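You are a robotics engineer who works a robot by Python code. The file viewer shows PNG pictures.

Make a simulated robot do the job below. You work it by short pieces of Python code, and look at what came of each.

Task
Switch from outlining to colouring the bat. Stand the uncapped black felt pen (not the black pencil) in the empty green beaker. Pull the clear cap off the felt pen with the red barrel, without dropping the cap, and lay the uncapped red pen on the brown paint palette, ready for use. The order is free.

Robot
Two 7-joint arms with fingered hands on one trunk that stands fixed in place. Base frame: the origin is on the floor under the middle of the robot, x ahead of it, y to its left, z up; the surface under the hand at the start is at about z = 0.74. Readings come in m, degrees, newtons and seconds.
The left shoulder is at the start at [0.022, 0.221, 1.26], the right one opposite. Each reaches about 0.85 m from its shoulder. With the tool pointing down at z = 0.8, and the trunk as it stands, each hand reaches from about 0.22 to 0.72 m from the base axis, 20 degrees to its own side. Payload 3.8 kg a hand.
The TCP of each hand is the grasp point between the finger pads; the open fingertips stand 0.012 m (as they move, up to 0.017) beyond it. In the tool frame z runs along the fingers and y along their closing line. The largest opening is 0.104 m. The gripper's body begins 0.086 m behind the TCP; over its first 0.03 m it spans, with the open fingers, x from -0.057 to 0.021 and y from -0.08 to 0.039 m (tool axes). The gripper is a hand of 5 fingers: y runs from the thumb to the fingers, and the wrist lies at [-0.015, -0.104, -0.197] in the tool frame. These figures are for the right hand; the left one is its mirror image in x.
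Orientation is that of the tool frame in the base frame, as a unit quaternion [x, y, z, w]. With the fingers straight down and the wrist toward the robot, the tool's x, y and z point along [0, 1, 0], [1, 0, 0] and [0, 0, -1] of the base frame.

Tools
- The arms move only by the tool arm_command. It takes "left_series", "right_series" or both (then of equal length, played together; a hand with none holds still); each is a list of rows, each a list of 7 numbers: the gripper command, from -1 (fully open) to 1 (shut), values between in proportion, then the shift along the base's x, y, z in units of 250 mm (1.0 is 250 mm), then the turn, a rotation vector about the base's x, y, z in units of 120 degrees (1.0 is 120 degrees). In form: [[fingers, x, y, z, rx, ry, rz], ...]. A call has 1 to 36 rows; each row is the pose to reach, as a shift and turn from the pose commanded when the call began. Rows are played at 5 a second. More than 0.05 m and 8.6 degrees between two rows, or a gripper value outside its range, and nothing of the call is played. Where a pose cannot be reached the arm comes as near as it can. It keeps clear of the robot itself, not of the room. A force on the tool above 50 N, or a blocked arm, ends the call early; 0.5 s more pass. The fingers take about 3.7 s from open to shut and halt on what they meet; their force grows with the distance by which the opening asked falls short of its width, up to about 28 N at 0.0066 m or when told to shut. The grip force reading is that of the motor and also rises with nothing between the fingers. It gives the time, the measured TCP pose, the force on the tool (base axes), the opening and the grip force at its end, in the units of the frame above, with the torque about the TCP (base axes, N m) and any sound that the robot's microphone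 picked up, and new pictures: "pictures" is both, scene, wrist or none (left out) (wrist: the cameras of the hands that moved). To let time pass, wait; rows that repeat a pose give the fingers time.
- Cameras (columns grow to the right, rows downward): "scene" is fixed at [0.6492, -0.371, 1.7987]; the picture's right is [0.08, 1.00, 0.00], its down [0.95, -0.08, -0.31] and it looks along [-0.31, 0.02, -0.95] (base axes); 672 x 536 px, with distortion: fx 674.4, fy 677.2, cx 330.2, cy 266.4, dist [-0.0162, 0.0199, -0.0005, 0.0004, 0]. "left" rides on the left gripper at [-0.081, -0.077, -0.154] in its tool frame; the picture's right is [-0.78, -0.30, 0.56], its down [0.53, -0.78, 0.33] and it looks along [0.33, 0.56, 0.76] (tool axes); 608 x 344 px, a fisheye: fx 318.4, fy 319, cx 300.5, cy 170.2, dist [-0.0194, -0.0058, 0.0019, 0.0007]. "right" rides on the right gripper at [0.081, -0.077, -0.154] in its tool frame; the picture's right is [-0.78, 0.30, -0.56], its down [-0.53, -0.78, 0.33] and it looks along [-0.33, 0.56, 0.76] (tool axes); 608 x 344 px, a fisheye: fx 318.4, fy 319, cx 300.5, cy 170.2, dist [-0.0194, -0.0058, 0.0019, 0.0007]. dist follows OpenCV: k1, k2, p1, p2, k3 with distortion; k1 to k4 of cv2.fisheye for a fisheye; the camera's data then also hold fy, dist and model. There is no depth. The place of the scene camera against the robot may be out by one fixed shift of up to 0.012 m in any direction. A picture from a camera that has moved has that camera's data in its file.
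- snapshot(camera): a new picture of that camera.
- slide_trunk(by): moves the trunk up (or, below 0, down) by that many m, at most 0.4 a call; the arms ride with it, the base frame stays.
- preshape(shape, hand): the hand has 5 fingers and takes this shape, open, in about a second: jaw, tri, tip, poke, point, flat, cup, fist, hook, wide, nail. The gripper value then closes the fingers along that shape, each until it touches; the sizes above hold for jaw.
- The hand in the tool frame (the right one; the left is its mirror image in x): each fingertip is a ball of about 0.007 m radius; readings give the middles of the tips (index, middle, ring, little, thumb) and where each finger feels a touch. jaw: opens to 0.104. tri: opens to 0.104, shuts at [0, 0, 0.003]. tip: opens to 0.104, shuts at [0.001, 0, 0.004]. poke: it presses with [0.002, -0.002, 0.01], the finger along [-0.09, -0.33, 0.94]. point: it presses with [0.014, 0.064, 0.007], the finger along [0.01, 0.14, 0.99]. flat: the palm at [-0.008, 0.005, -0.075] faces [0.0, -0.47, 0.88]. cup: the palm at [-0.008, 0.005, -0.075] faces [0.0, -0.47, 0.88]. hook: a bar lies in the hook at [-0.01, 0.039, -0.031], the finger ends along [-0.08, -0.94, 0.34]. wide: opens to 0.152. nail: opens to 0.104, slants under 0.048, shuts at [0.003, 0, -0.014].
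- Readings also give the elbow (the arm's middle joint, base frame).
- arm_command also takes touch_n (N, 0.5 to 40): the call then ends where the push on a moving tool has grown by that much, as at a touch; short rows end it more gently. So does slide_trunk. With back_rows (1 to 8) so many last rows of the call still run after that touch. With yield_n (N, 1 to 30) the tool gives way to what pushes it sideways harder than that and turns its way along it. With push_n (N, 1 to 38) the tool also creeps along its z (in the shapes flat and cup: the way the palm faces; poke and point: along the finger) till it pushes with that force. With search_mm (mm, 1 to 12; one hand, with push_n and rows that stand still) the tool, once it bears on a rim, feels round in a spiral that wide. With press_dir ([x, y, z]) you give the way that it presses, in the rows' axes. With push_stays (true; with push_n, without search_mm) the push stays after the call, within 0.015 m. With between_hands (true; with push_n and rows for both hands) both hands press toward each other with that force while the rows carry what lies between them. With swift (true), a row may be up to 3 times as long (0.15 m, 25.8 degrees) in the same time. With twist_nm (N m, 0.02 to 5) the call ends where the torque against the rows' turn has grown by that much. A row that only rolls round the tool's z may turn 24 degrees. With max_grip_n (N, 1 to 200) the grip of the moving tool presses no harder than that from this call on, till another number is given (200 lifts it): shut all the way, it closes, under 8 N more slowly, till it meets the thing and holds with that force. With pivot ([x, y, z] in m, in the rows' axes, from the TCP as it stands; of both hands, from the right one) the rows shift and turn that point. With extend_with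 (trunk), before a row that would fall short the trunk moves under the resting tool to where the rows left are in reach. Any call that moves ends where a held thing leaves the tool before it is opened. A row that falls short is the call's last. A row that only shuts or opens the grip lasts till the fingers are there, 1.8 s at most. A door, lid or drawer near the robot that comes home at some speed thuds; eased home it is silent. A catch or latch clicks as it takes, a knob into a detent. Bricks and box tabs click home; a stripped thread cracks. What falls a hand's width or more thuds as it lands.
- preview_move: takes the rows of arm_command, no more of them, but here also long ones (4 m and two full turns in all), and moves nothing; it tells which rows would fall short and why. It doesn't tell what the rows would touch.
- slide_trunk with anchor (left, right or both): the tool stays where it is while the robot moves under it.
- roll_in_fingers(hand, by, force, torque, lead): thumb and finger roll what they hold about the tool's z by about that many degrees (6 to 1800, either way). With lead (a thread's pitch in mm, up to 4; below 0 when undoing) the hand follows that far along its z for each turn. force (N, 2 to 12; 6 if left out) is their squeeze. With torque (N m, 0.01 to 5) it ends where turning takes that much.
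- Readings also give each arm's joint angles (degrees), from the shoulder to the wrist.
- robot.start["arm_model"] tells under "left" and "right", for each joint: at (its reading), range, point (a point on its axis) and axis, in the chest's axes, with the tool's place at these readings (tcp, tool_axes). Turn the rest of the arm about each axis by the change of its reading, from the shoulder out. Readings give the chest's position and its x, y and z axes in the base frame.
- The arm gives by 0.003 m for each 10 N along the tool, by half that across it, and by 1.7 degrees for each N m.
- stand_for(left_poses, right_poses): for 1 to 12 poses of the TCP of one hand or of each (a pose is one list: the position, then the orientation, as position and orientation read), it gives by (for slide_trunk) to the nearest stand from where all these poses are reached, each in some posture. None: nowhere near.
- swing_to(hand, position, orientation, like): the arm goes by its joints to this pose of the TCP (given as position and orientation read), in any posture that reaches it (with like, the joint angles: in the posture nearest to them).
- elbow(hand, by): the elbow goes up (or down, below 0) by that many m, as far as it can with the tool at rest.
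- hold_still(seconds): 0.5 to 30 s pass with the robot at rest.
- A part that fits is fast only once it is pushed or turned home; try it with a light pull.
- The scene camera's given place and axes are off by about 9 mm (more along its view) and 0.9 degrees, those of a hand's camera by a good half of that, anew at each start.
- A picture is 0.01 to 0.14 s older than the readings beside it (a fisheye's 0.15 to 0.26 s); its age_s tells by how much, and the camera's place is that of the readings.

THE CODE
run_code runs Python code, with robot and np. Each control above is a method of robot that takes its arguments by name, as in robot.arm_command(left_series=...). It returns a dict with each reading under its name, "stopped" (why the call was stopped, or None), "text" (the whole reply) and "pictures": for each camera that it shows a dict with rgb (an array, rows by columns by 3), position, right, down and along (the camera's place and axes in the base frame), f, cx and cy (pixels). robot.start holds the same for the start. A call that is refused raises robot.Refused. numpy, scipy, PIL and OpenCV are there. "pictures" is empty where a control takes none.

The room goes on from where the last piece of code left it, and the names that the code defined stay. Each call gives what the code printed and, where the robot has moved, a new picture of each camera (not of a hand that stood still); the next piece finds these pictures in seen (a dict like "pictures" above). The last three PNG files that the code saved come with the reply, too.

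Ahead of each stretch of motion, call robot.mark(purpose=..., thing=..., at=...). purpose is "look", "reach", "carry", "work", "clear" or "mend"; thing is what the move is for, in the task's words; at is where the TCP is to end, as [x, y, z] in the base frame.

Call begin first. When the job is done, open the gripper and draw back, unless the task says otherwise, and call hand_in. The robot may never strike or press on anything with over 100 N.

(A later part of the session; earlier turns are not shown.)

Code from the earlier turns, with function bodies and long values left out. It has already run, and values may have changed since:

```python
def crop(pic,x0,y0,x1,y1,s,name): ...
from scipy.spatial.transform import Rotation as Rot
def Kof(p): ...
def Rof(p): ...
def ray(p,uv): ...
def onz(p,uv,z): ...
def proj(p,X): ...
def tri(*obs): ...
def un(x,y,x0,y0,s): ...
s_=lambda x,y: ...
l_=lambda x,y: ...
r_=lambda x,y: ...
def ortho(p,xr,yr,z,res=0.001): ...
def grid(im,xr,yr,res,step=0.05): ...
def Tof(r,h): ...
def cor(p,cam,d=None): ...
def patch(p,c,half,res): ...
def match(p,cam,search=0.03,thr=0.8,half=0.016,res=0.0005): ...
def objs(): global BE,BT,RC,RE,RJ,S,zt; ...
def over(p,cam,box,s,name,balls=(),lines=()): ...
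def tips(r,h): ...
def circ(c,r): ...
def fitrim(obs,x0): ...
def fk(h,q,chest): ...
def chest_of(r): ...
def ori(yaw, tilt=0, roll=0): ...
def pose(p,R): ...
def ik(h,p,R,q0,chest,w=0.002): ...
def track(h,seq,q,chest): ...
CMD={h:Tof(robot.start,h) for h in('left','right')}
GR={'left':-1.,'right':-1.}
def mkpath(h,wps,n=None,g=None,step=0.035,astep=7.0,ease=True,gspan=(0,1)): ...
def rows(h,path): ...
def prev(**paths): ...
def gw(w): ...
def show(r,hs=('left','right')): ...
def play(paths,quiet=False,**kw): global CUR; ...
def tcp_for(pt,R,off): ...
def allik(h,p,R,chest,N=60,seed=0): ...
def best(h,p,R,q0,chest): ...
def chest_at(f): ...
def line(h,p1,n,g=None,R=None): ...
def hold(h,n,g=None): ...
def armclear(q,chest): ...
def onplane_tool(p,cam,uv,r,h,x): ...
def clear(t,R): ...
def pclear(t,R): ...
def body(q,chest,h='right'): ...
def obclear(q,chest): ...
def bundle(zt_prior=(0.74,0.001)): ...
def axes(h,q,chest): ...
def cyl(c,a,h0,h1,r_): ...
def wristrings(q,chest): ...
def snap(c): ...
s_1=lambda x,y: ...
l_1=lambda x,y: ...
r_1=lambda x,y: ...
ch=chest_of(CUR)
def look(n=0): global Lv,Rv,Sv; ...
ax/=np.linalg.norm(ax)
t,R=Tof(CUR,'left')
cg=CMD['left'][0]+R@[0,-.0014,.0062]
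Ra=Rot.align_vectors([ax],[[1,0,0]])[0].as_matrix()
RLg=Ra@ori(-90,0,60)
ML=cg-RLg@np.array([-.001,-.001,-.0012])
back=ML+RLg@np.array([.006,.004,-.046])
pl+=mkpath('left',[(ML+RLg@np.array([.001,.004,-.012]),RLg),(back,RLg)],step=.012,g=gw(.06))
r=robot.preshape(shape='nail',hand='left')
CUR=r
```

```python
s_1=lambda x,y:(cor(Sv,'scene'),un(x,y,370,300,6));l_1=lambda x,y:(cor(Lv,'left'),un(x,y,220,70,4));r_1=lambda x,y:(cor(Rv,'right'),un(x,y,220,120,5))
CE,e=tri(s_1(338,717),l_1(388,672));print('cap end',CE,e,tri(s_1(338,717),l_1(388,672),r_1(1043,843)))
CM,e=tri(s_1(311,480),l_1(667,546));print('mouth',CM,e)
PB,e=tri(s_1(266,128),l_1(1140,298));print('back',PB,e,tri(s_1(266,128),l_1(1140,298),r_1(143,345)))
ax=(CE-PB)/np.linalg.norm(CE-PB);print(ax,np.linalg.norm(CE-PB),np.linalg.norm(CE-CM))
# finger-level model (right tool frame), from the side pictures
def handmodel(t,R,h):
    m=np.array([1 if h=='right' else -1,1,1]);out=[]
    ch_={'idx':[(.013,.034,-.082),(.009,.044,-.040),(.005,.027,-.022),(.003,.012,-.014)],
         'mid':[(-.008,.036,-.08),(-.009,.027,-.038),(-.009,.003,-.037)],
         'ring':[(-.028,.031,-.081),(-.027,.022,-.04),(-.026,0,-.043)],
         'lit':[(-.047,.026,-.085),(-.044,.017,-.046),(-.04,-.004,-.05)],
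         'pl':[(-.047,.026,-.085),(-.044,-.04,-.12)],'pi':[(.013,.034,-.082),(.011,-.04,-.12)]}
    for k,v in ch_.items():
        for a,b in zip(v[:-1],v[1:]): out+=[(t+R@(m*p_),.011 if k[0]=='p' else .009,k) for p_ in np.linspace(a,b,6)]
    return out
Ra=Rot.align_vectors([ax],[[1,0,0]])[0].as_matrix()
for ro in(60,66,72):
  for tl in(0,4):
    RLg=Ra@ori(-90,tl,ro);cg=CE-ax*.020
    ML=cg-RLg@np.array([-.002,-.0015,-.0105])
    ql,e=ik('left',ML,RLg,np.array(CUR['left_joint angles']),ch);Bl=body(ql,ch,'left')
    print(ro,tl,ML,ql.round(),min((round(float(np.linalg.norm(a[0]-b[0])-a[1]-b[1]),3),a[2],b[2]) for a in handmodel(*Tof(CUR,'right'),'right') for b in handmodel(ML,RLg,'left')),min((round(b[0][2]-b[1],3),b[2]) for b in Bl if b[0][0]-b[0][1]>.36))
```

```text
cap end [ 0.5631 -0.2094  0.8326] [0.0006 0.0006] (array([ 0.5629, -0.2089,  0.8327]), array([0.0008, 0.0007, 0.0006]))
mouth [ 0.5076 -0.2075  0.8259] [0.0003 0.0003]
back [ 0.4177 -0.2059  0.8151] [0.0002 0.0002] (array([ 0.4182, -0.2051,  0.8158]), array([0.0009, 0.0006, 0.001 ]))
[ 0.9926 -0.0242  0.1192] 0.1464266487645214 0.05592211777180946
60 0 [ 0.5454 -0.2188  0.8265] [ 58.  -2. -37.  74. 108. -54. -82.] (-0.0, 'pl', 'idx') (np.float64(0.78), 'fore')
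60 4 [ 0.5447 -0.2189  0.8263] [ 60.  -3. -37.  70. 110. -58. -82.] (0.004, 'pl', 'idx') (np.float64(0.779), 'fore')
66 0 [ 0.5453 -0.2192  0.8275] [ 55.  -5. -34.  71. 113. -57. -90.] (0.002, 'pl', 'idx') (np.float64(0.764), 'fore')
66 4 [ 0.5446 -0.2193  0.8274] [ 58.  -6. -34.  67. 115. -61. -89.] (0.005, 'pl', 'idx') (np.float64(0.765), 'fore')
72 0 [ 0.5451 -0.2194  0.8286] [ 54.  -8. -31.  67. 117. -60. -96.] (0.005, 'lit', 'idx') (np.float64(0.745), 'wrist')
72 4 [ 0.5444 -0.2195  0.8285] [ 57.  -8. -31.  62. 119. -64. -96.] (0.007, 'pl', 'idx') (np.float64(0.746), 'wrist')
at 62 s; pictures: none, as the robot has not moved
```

```python
RLg=Ra@ori(-90,0,60);RLg=Rot.from_euler('y',5.5,degrees=True).as_matrix()@RLg;print(RLg[:,0])
cg=CE-ax*.0185;ML=cg-RLg@np.array([-.002,-.0015,-.0105])-[0,0,.0007]
print(ML,min((round(float(np.linalg.norm(a[0]-b[0])-a[1]-b[1]),3),a[2],b[2]) for a in handmodel(*Tof(CUR,'right'),'right') for b in handmodel(ML,RLg,'left')))
robot.mark(purpose='reach',thing='clear cap of the red felt pen',at=[float(v) for v in ML])
pl=mkpath('left',[(ML,RLg)],n=14,g=gw(.024),gspan=(0,.5));prev(left=pl)
r=play({'left':pl},quiet=True);show(r)
look(1)
```

```text
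[ 0.9994 -0.0242  0.0235]
[ 0.5465 -0.2189  0.8258] (0.007, 'pl', 'idx')
every row is in reach
left fingertips at the last pose, as now bent (base frame): [[0.543, -0.249, 0.873], [0.556, -0.181, 0.844], [0.572, -0.167, 0.849], [0.583, -0.162, 0.852], [0.548, -0.191, 0.775]]
left err [0.0003 0.0009 0.0007] 0.21
t 64.9 stopped None
  left_position [0.5468, -0.218, 0.8265]
  left_orientation [0.866, -0.017, 0.005, 0.499]
  left_contact_force [0.4, -0.2, 0.4]
  left_ft_torque [0.05, 0.03, -0.02]
  left_gripper_width 0.0241
  left_finger_force 0.1
  left_shape nail
  left_fingertips [[-0.0022, 0.0201, -0.0135], [0.0094, -0.0041, -0.0471], [0.0251, -0.0072, -0.0565], [0.0359, -0.0079, -0.0616], [-0.0018, -0.0198, -0.0149]]
  left_joint angles [58.3, -1.5, -37.8, 73.7, 109.4, -53.0, -77.6]
  left_elbow [0.3082, 0.1927, 0.7754]
  right_position [0.461, -0.2045, 0.8093]
  right_orientation [0.002, 1.0, 0.0, 0.004]
  right_contact_force [0.0, -0.2, 0.3]
  right_ft_torque [-0.01, -0.02, 0.0]
  right_gripper_width 0.004
  right_finger_force 6.2
  right_shape nail
  right_fingertips [[0.0045, 0.0081, -0.0132], [-0.0092, -0.0014, -0.0579], [-0.025, -0.0039, -0.0659], [-0.0374, -0.006, -0.0705], [0.0022, -0.0114, -0.0143]]
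  right_touch [[0.0001, 0.0026, -0.009], None, None, None, [0.001, -0.006, -0.0112]]
  right_joint angles [115.3, 76.3, -92.8, 116.4, 121.5, -68.2, -55.2]
  right_elbow [0.2027, -0.4977, 0.9952]
  left joints allow a turn about the tool's z of [110.0, -30.0]
  trunk travel left (down, up) [-0.091, 0.366]
  chest position [0.069, 0.0007, 1.0032]
at 65 s; pictures: scene, left, a.png, b.png, c.png
```

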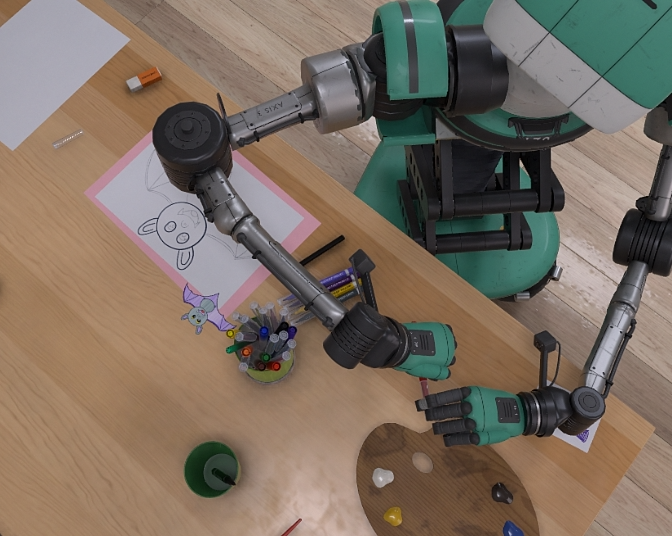

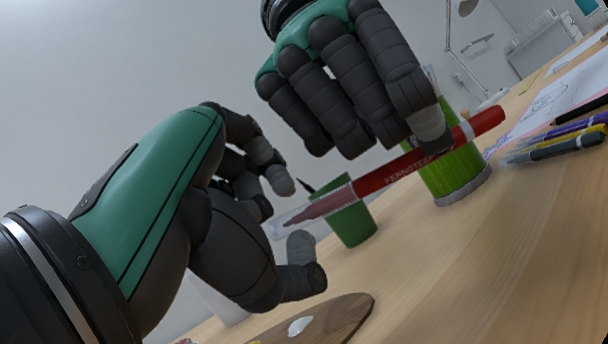

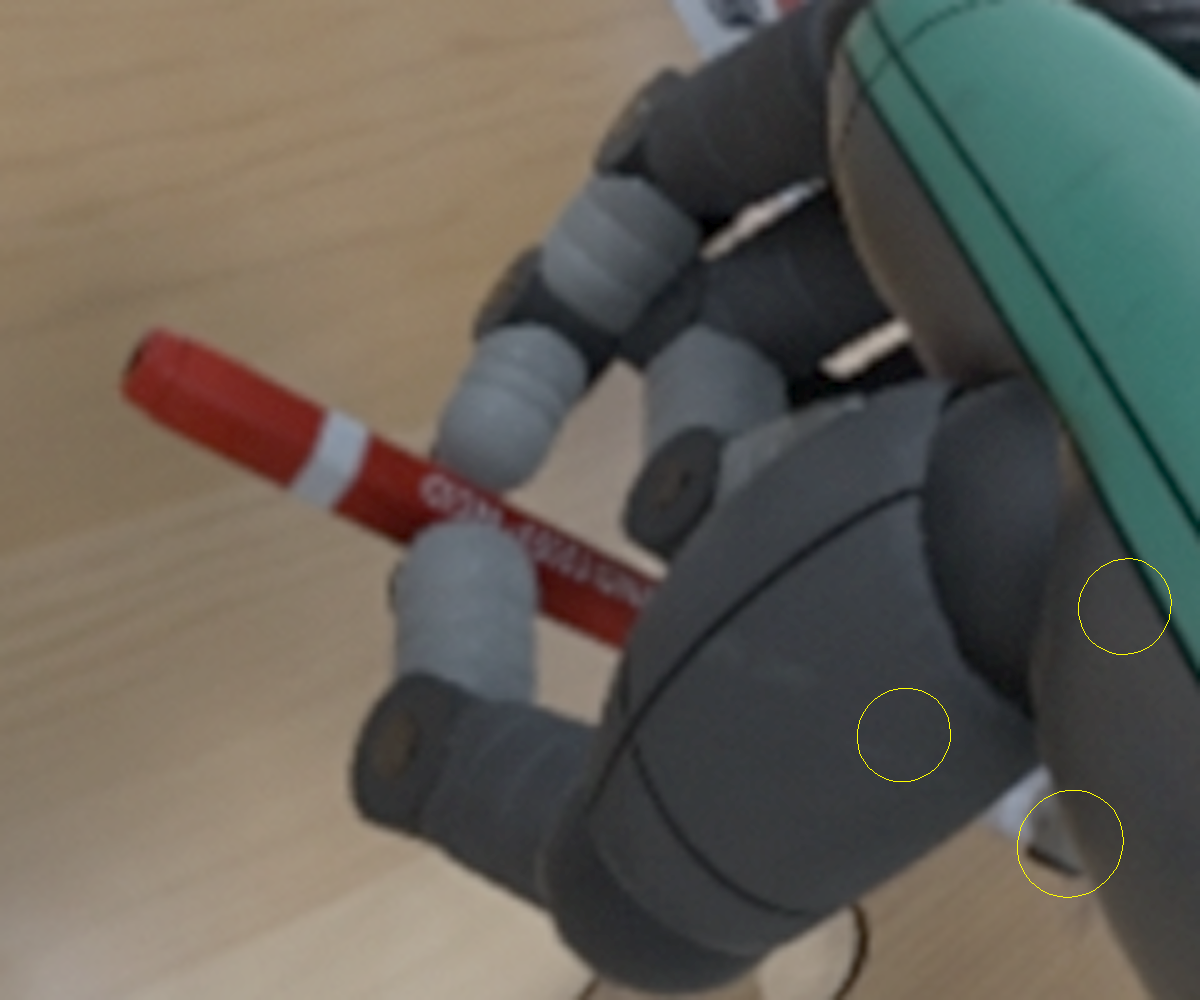

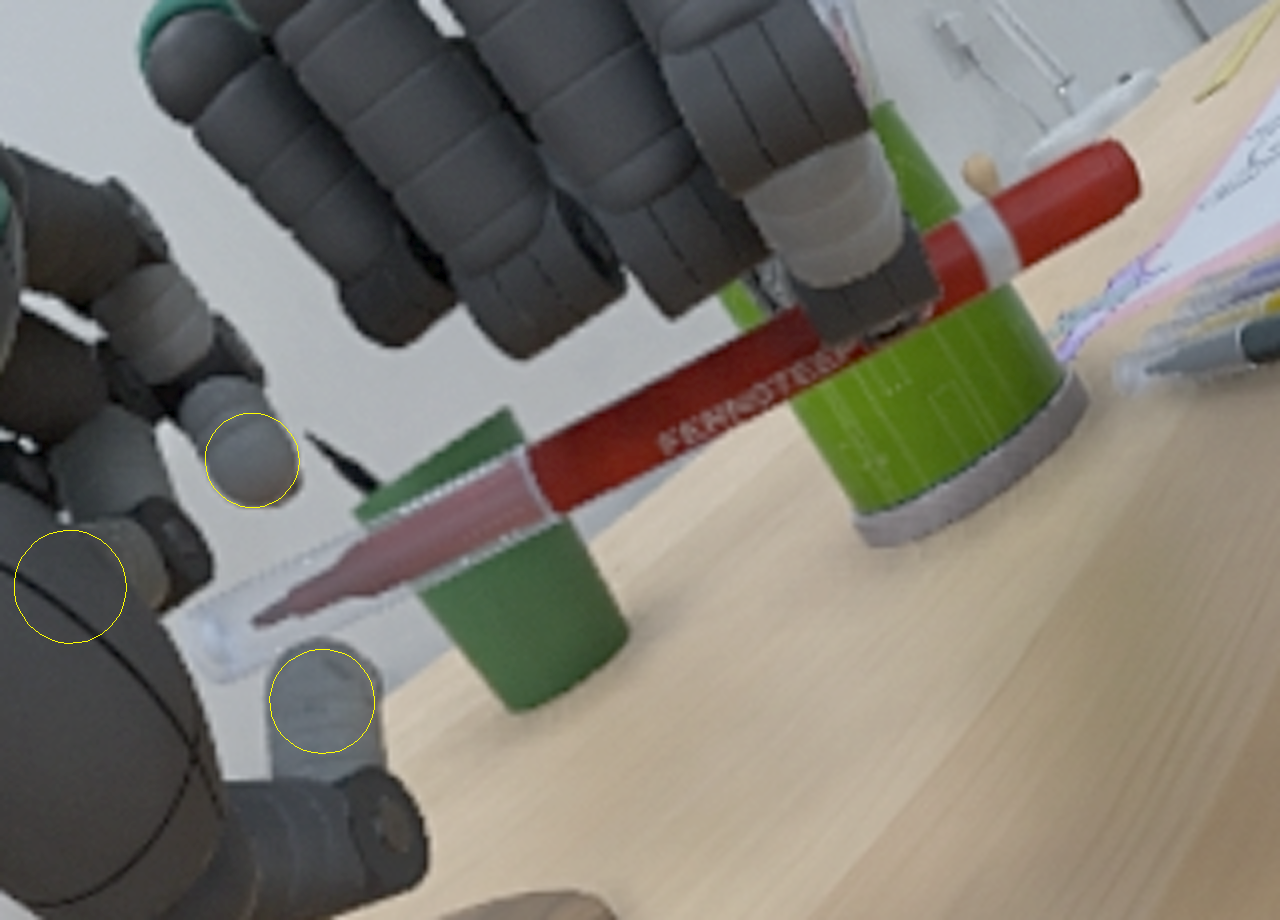

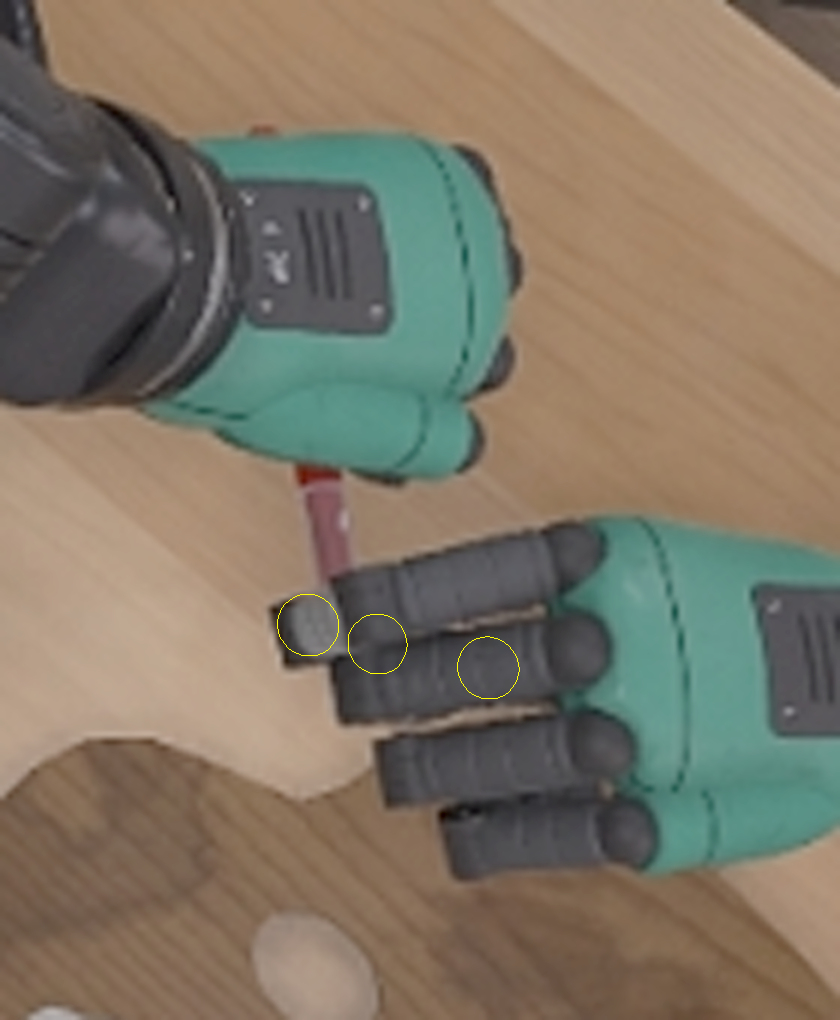

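```python
CM,e=tri(s_1(320,483),l_1(541,483));print('mouth',CM,e)
PB,e=tri(s_1(262,128),l_1(1130,163));print('back',PB,e,tri(s_1(262,128),l_1(1130,163),r_1(137,358)))
ax=(CM-PB)/np.linalg.norm(CM-PB);print(ax,np.linalg.norm(CM-PB))
t,R=Tof(CUR,'left')
for s in(.03,.037,.045,.056): print(s,R.T@(CM+ax*s-t))
print(proj(cor(Lv,'left'),CM+ax*.056),un(198,652,220,70,4))
```

```text
mouth [ 0.5076 -0.2054  0.8251] [0.0005 0.0005]
back [ 0.4179 -0.207   0.8156] [0. 0.] (array([ 0.4183, -0.2065,  0.816 ]), array([0.0006, 0.0004, 0.0007]))
[0.9943 0.0179 0.1052] 0.0901646246046413
0.03 [-0.0097 -0.0048 -0.0122]
0.037 [-0.0027 -0.0044 -0.0127]
0.045 [ 0.0053 -0.004  -0.0133]
0.056 [ 0.0162 -0.0035 -0.0142]
[268.5716 233.1826] (269.125, 232.625)
at 65 s; pictures: none, as the robot has not moved
```

```python
ML=ML+RLg@np.array([0,-.0029,-.0022])
r=play({'left':[(GR['left'],ML,RLg)]+[(1.,ML,RLg)]*2},max_grip_n=7,quiet=True);show(r)
look()
```

```text
left err [0.0009 0.0009 0.0008] 0.21
t 66.8 stopped None
  left_position [0.5476, -0.2146, 0.8251]
  left_orientation [0.866, -0.017, 0.005, 0.499]
  left_contact_force [-0.3, 0.0, -0.6]
  left_mean force [0.08, -0.05, -0.16]
  left_ft_torque [0.01, -0.02, 0.0]
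  left_gripper_width 0.0049
  left_finger_force 7.3
  left_shape nail
  left_fingertips [[-0.0045, 0.0075, -0.0135], [0.0095, -0.0041, -0.0531], [0.0241, -0.0074, -0.0611], [0.0366, -0.0074, -0.0659], [-0.003, -0.0138, -0.0147]]
  left_touch [[-0.0009, 0.0021, -0.0091], None, None, None, [-0.0019, -0.0075, -0.0099]]
  left_joint angles [58.0, -1.1, -37.6, 74.2, 109.4, -53.2, -77.5]
  left_elbow [0.3049, 0.1976, 0.7735]
  right_position [0.4609, -0.2044, 0.8093]
  right_orientation [0.002, 1.0, 0.0, 0.004]
  right_contact_force [-0.3, -0.3, -0.5]
  right_mean force [-0.28, -0.1, -0.05]
  right_ft_torque [0.02, 0.0, 0.05]
  right_gripper_width 0.004
  right_finger_force 6.2
  right_shape nail
  right_fingertips [[0.0045, 0.0081, -0.0132], [-0.0092, -0.0014, -0.0579], [-0.025, -0.0039, -0.0659], [-0.0374, -0.006, -0.0705], [0.0022, -0.0114, -0.0143]]
  right_touch [[0.0004, 0.0035, -0.009], None, None, None, [0.0003, -0.0062, -0.0109]]
  right_joint angles [115.3, 76.3, -92.8, 116.5, 121.5, -68.2, -55.2]
  right_elbow [0.2027, -0.4977, 0.9952]
  left joints allow a turn about the tool's z of [110.0, -30.0]
  trunk travel left (down, up) [-0.091, 0.366]
  chest position [0.069, 0.0007, 1.0032]
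at 67 s; pictures: scene, left, a.png, b.png, c.png
```

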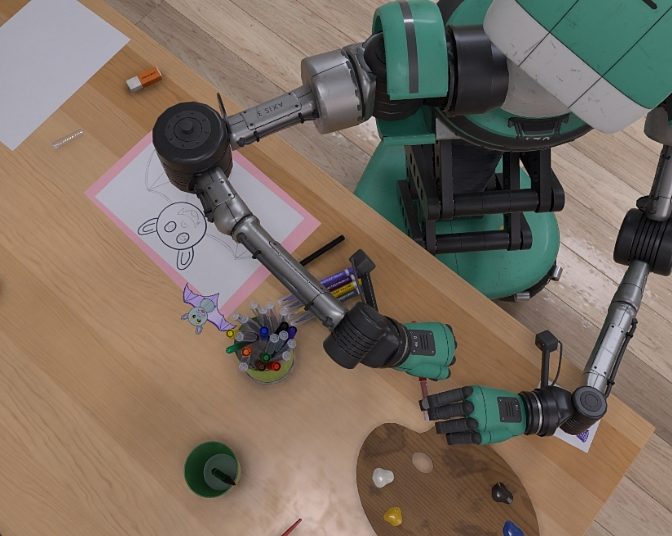

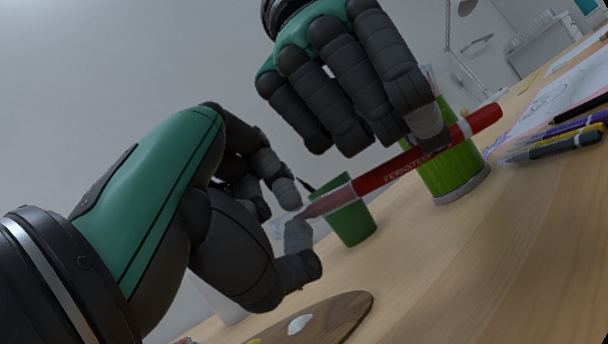

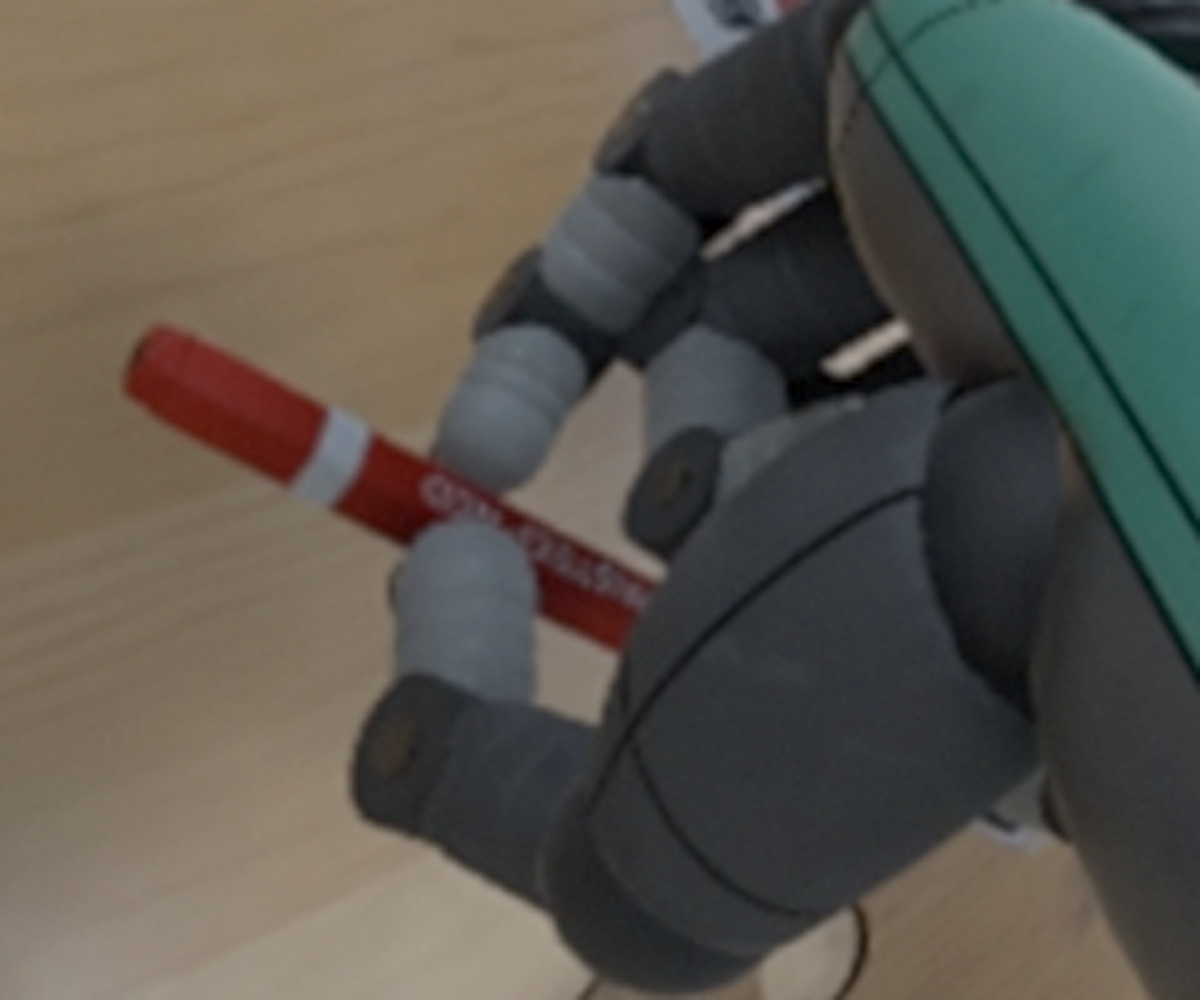

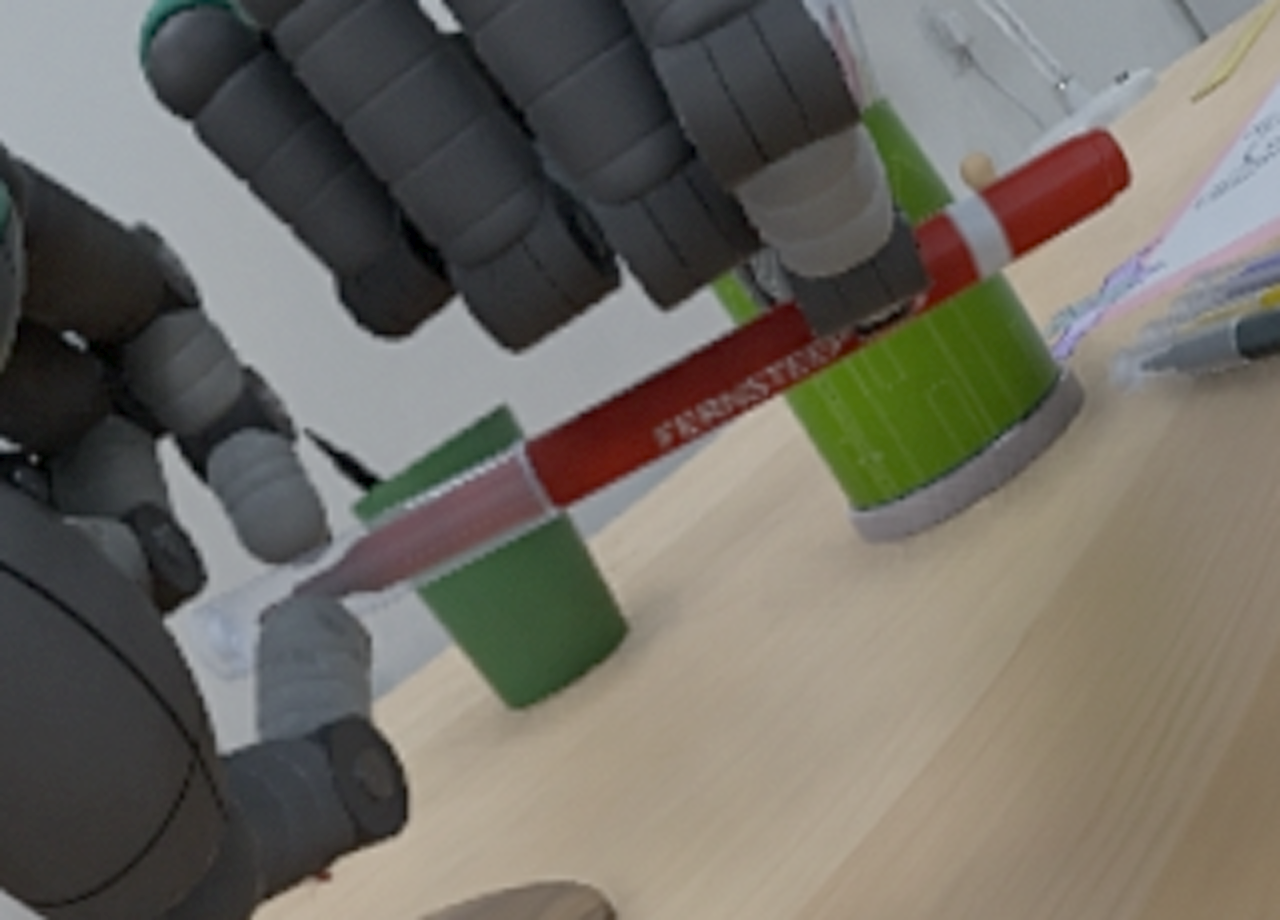

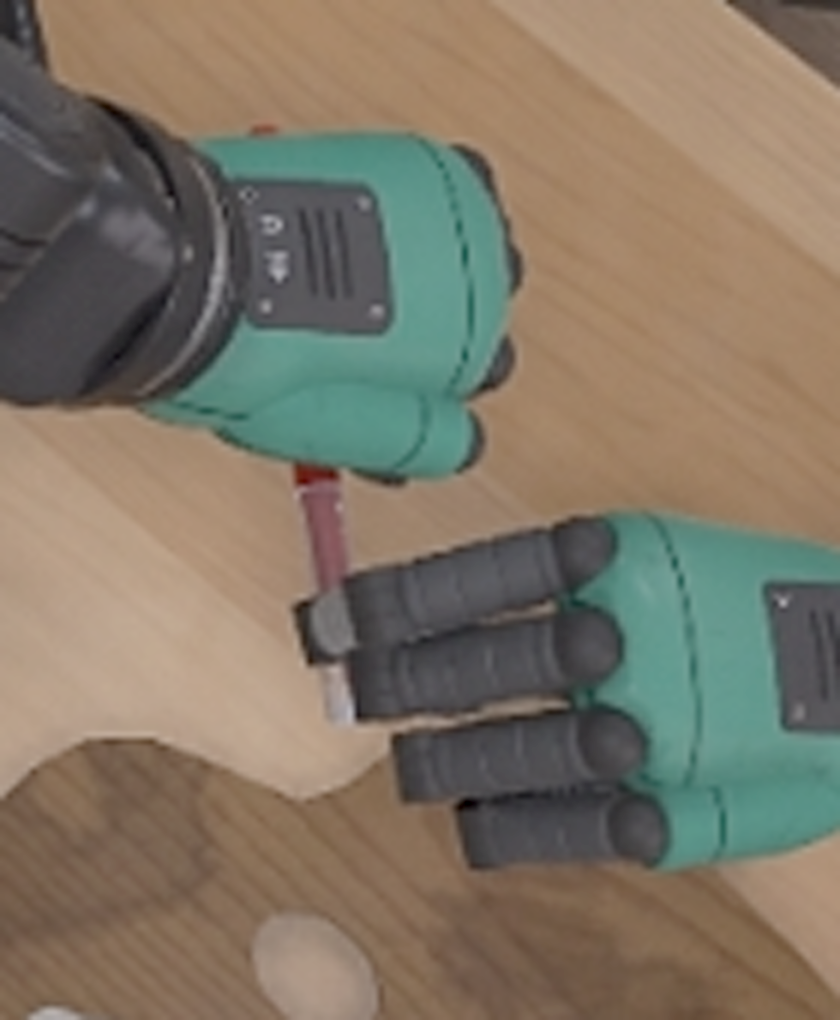

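```python
ML=ML+[0,-.001,-.0062]
robot.mark(purpose='work',thing='clear cap of the red felt pen',at=[float(ML[0]+.06),float(ML[1]),float(ML[2])])
r=play({'left':line('left',ML,3),'right':hold('right',3)},max_grip_n=15,quiet=True);show(r)
look()
```

```text
left err [-0.0008  0.0003  0.0015] 0.2
right err [ 0.0011  0.0005 -0.001 ] 0.41
t 68.3 stopped None
  left_position [0.5459, -0.2162, 0.8196]
  left_orientation [0.866, -0.016, 0.005, 0.499]
  left_contact_force [-0.3, -1.1, 0.8]
  left_ft_torque [0.0, 0.07, -0.02]
  left_gripper_width 0.0032
  left_finger_force 15.0
  left_shape nail
  left_fingertips [[-0.0067, 0.008, -0.0131], [0.009, -0.0027, -0.0595], [0.0246, -0.0042, -0.0654], [0.0375, -0.0055, -0.0703], [-0.0016, -0.014, -0.0143]]
  left_touch [[-0.008, 0.003, -0.0092], None, None, None, [-0.0007, -0.0073, -0.0089]]
  left_joint angles [57.5, -1.4, -37.6, 73.4, 109.5, -53.4, -78.5]
  left_elbow [0.3, 0.195, 0.7739]
  right_position [0.4611, -0.2045, 0.809]
  right_orientation [0.002, 1.0, 0.0, 0.003]
  right_contact_force [0.0, 0.1, -1.2]
  right_ft_torque [-0.01, 0.06, 0.01]
  right_gripper_width 0.0029
  right_finger_force 15.1
  right_shape nail
  right_fingertips [[0.0045, 0.0081, -0.0132], [-0.0081, -0.002, -0.0594], [-0.025, -0.0039, -0.0659], [-0.0368, -0.0055, -0.07], [0.0022, -0.0114, -0.0143]]
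  right_touch [[0.0017, 0.0026, -0.0088], None, None, None, [-0.0002, -0.0058, -0.0093]]
  right_joint angles [115.3, 76.3, -92.8, 116.4, 121.5, -68.2, -55.2]
  right_elbow [0.2027, -0.4977, 0.9952]
  left joints allow a turn about the tool's z of [110.0, -30.0]
  right joints allow a turn about the tool's z of [80.0, -140.0]
  trunk travel left (down, up) [-0.091, 0.366]
  chest position [0.069, 0.0007, 1.0032]
at 68 s; pictures: scene, left, a.png, b.png, c.png
```

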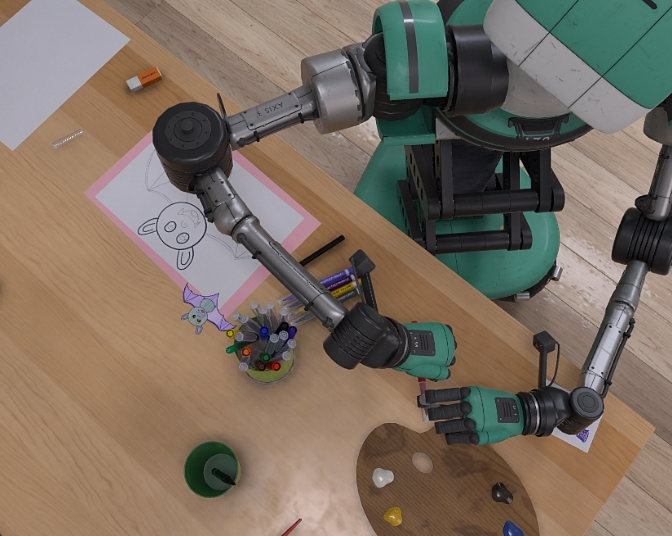

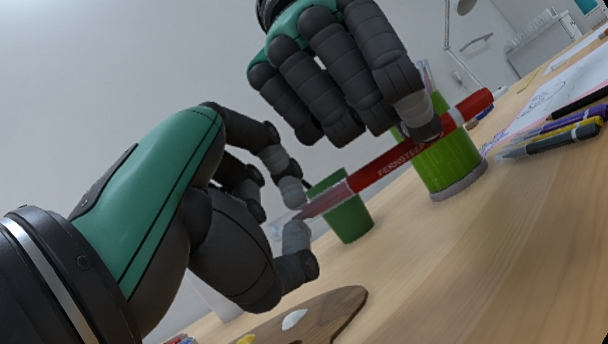

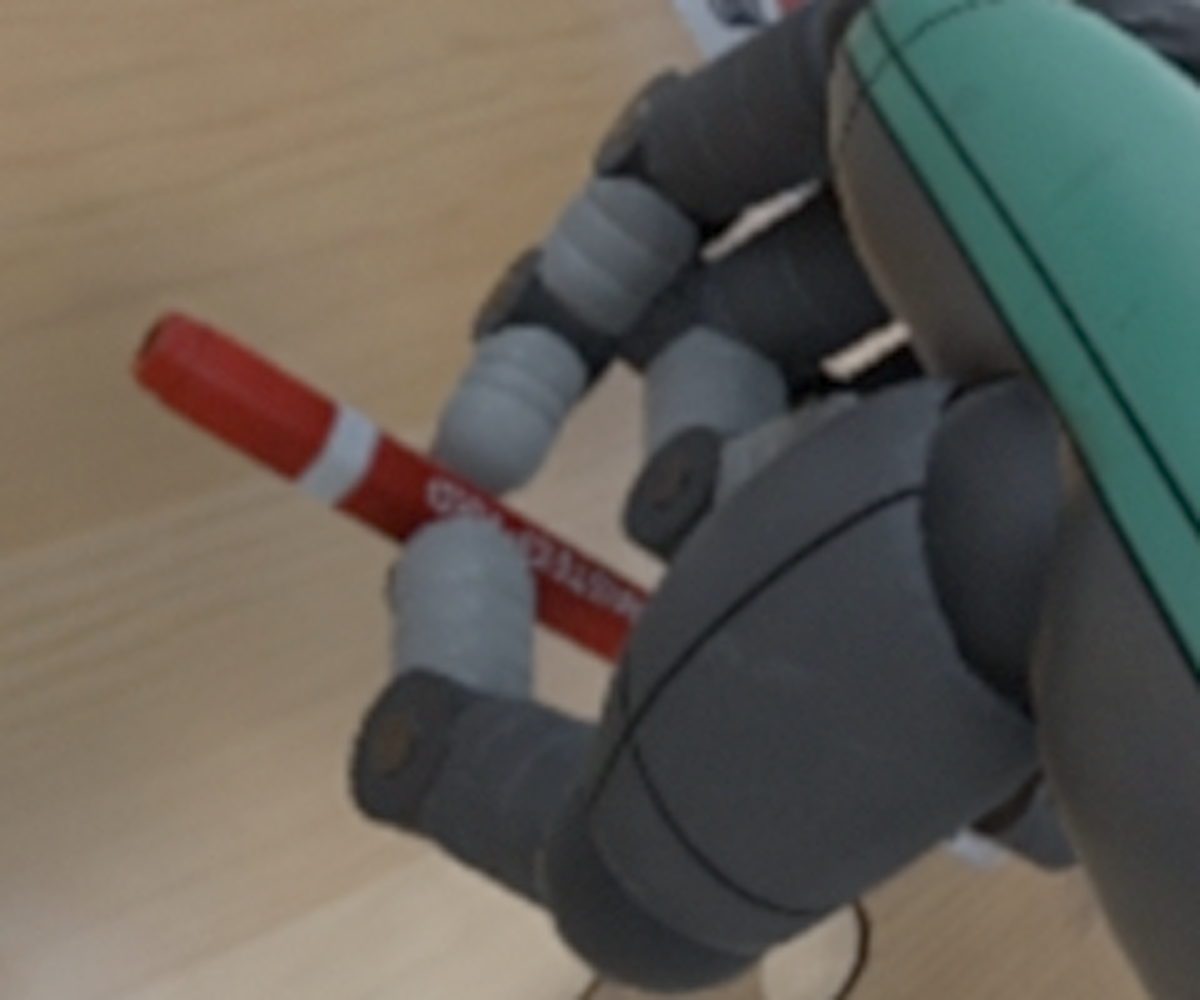

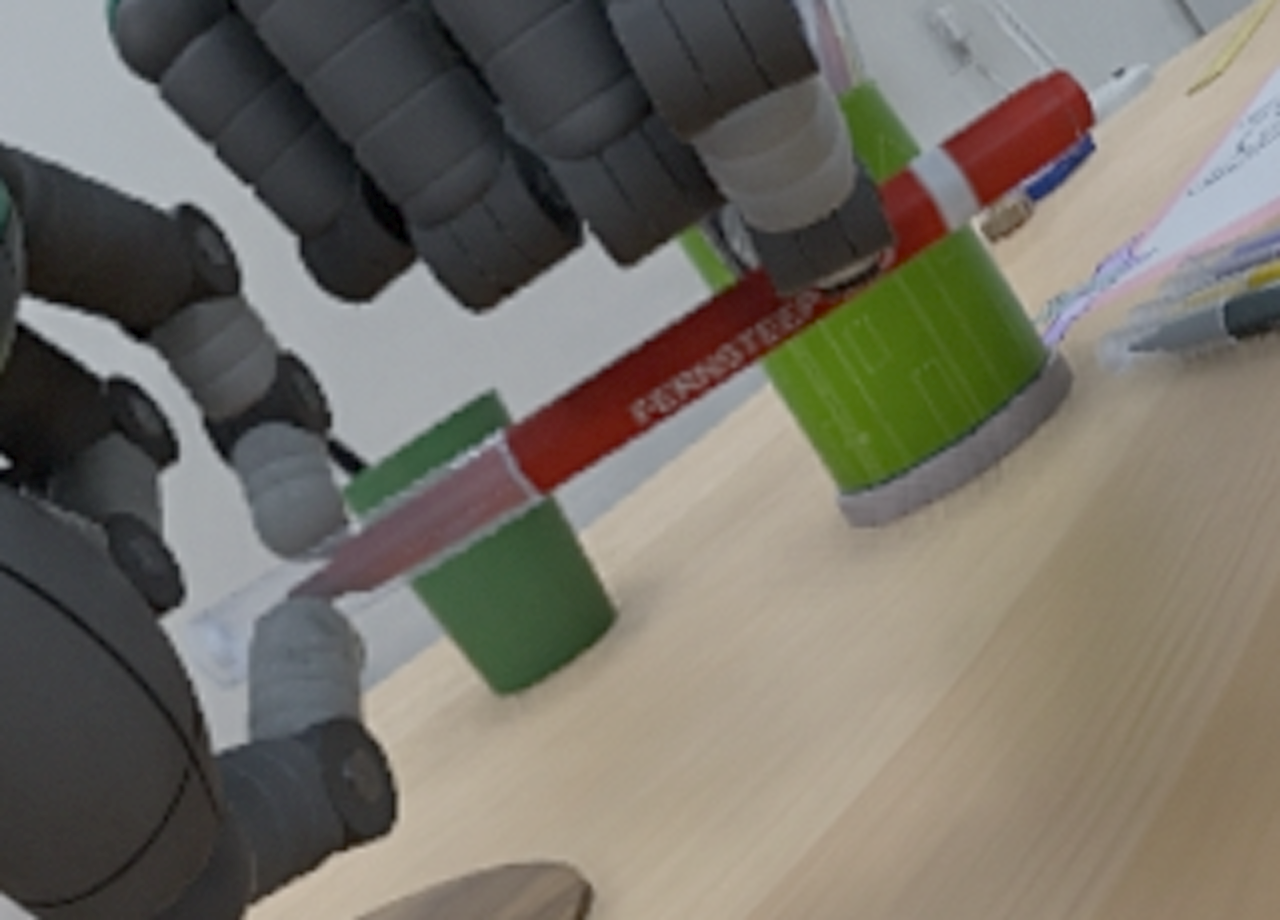

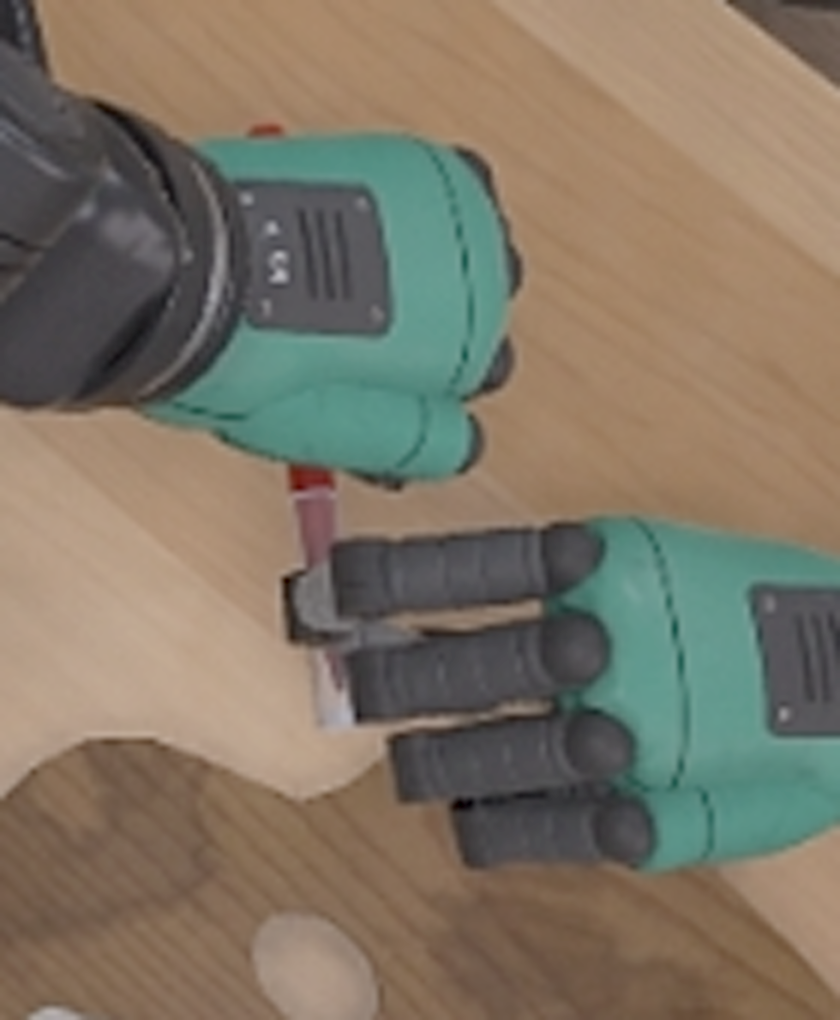

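```python
ax=np.array([1,-.008,.03]);ax/=np.linalg.norm(ax)
r=play({'left':line('left',ML+ax*.011,3)},quiet=True);show(r)
look()
```

```text
left err [-0.0031 -0.0009  0.001 ] 0.34
t 69.4 stopped None
  left_position [0.5546, -0.2175, 0.8195]
  left_orientation [0.866, -0.019, 0.003, 0.5]
  left_contact_force [-7.6, 0.0, 0.1]
  left_ft_torque [-0.01, 0.0, 0.06]
  left_gripper_width 0.0032
  left_finger_force 14.7
  left_shape nail
  left_fingertips [[-0.0067, 0.008, -0.0131], [0.009, -0.0027, -0.0595], [0.0246, -0.0042, -0.0654], [0.0375, -0.0055, -0.0703], [-0.0052, -0.0124, -0.0144]]
  left_touch [[-0.0078, 0.0028, -0.0092], None, None, None, [-0.0029, -0.0063, -0.0093]]
  left_joint angles [60.6, -0.5, -40.3, 70.3, 114.3, -52.5, -80.8]
  left_elbow [0.3146, 0.1983, 0.7823]
  right_position [0.4633, -0.2053, 0.8108]
  right_orientation [0.004, 1.0, -0.001, 0.005]
  right_contact_force [7.8, -0.3, -0.3]
  right_ft_torque [0.01, 0.13, -0.02]
  right_gripper_width 0.0028
  right_finger_force 14.4
  right_shape nail
  right_fingertips [[0.0037, 0.0075, -0.0142], [-0.0081, -0.002, -0.0594], [-0.025, -0.0039, -0.0659], [-0.0368, -0.0055, -0.07], [-0.0006, -0.0118, -0.0134]]
  right_touch [[0.0019, 0.0035, -0.0089], None, None, None, [-0.0009, -0.0068, -0.0099]]
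  right_joint angles [115.4, 76.0, -92.7, 116.0, 121.5, -68.2, -55.2]
  right_elbow [0.2069, -0.4971, 1.0001]
  left joints allow a turn about the tool's z of [80.0, -30.0]
  trunk travel left (down, up) [-0.091, 0.366]
  chest position [0.069, 0.0007, 1.0034]
at 69 s; pictures: scene, left, a.png, b.png, c.png
```

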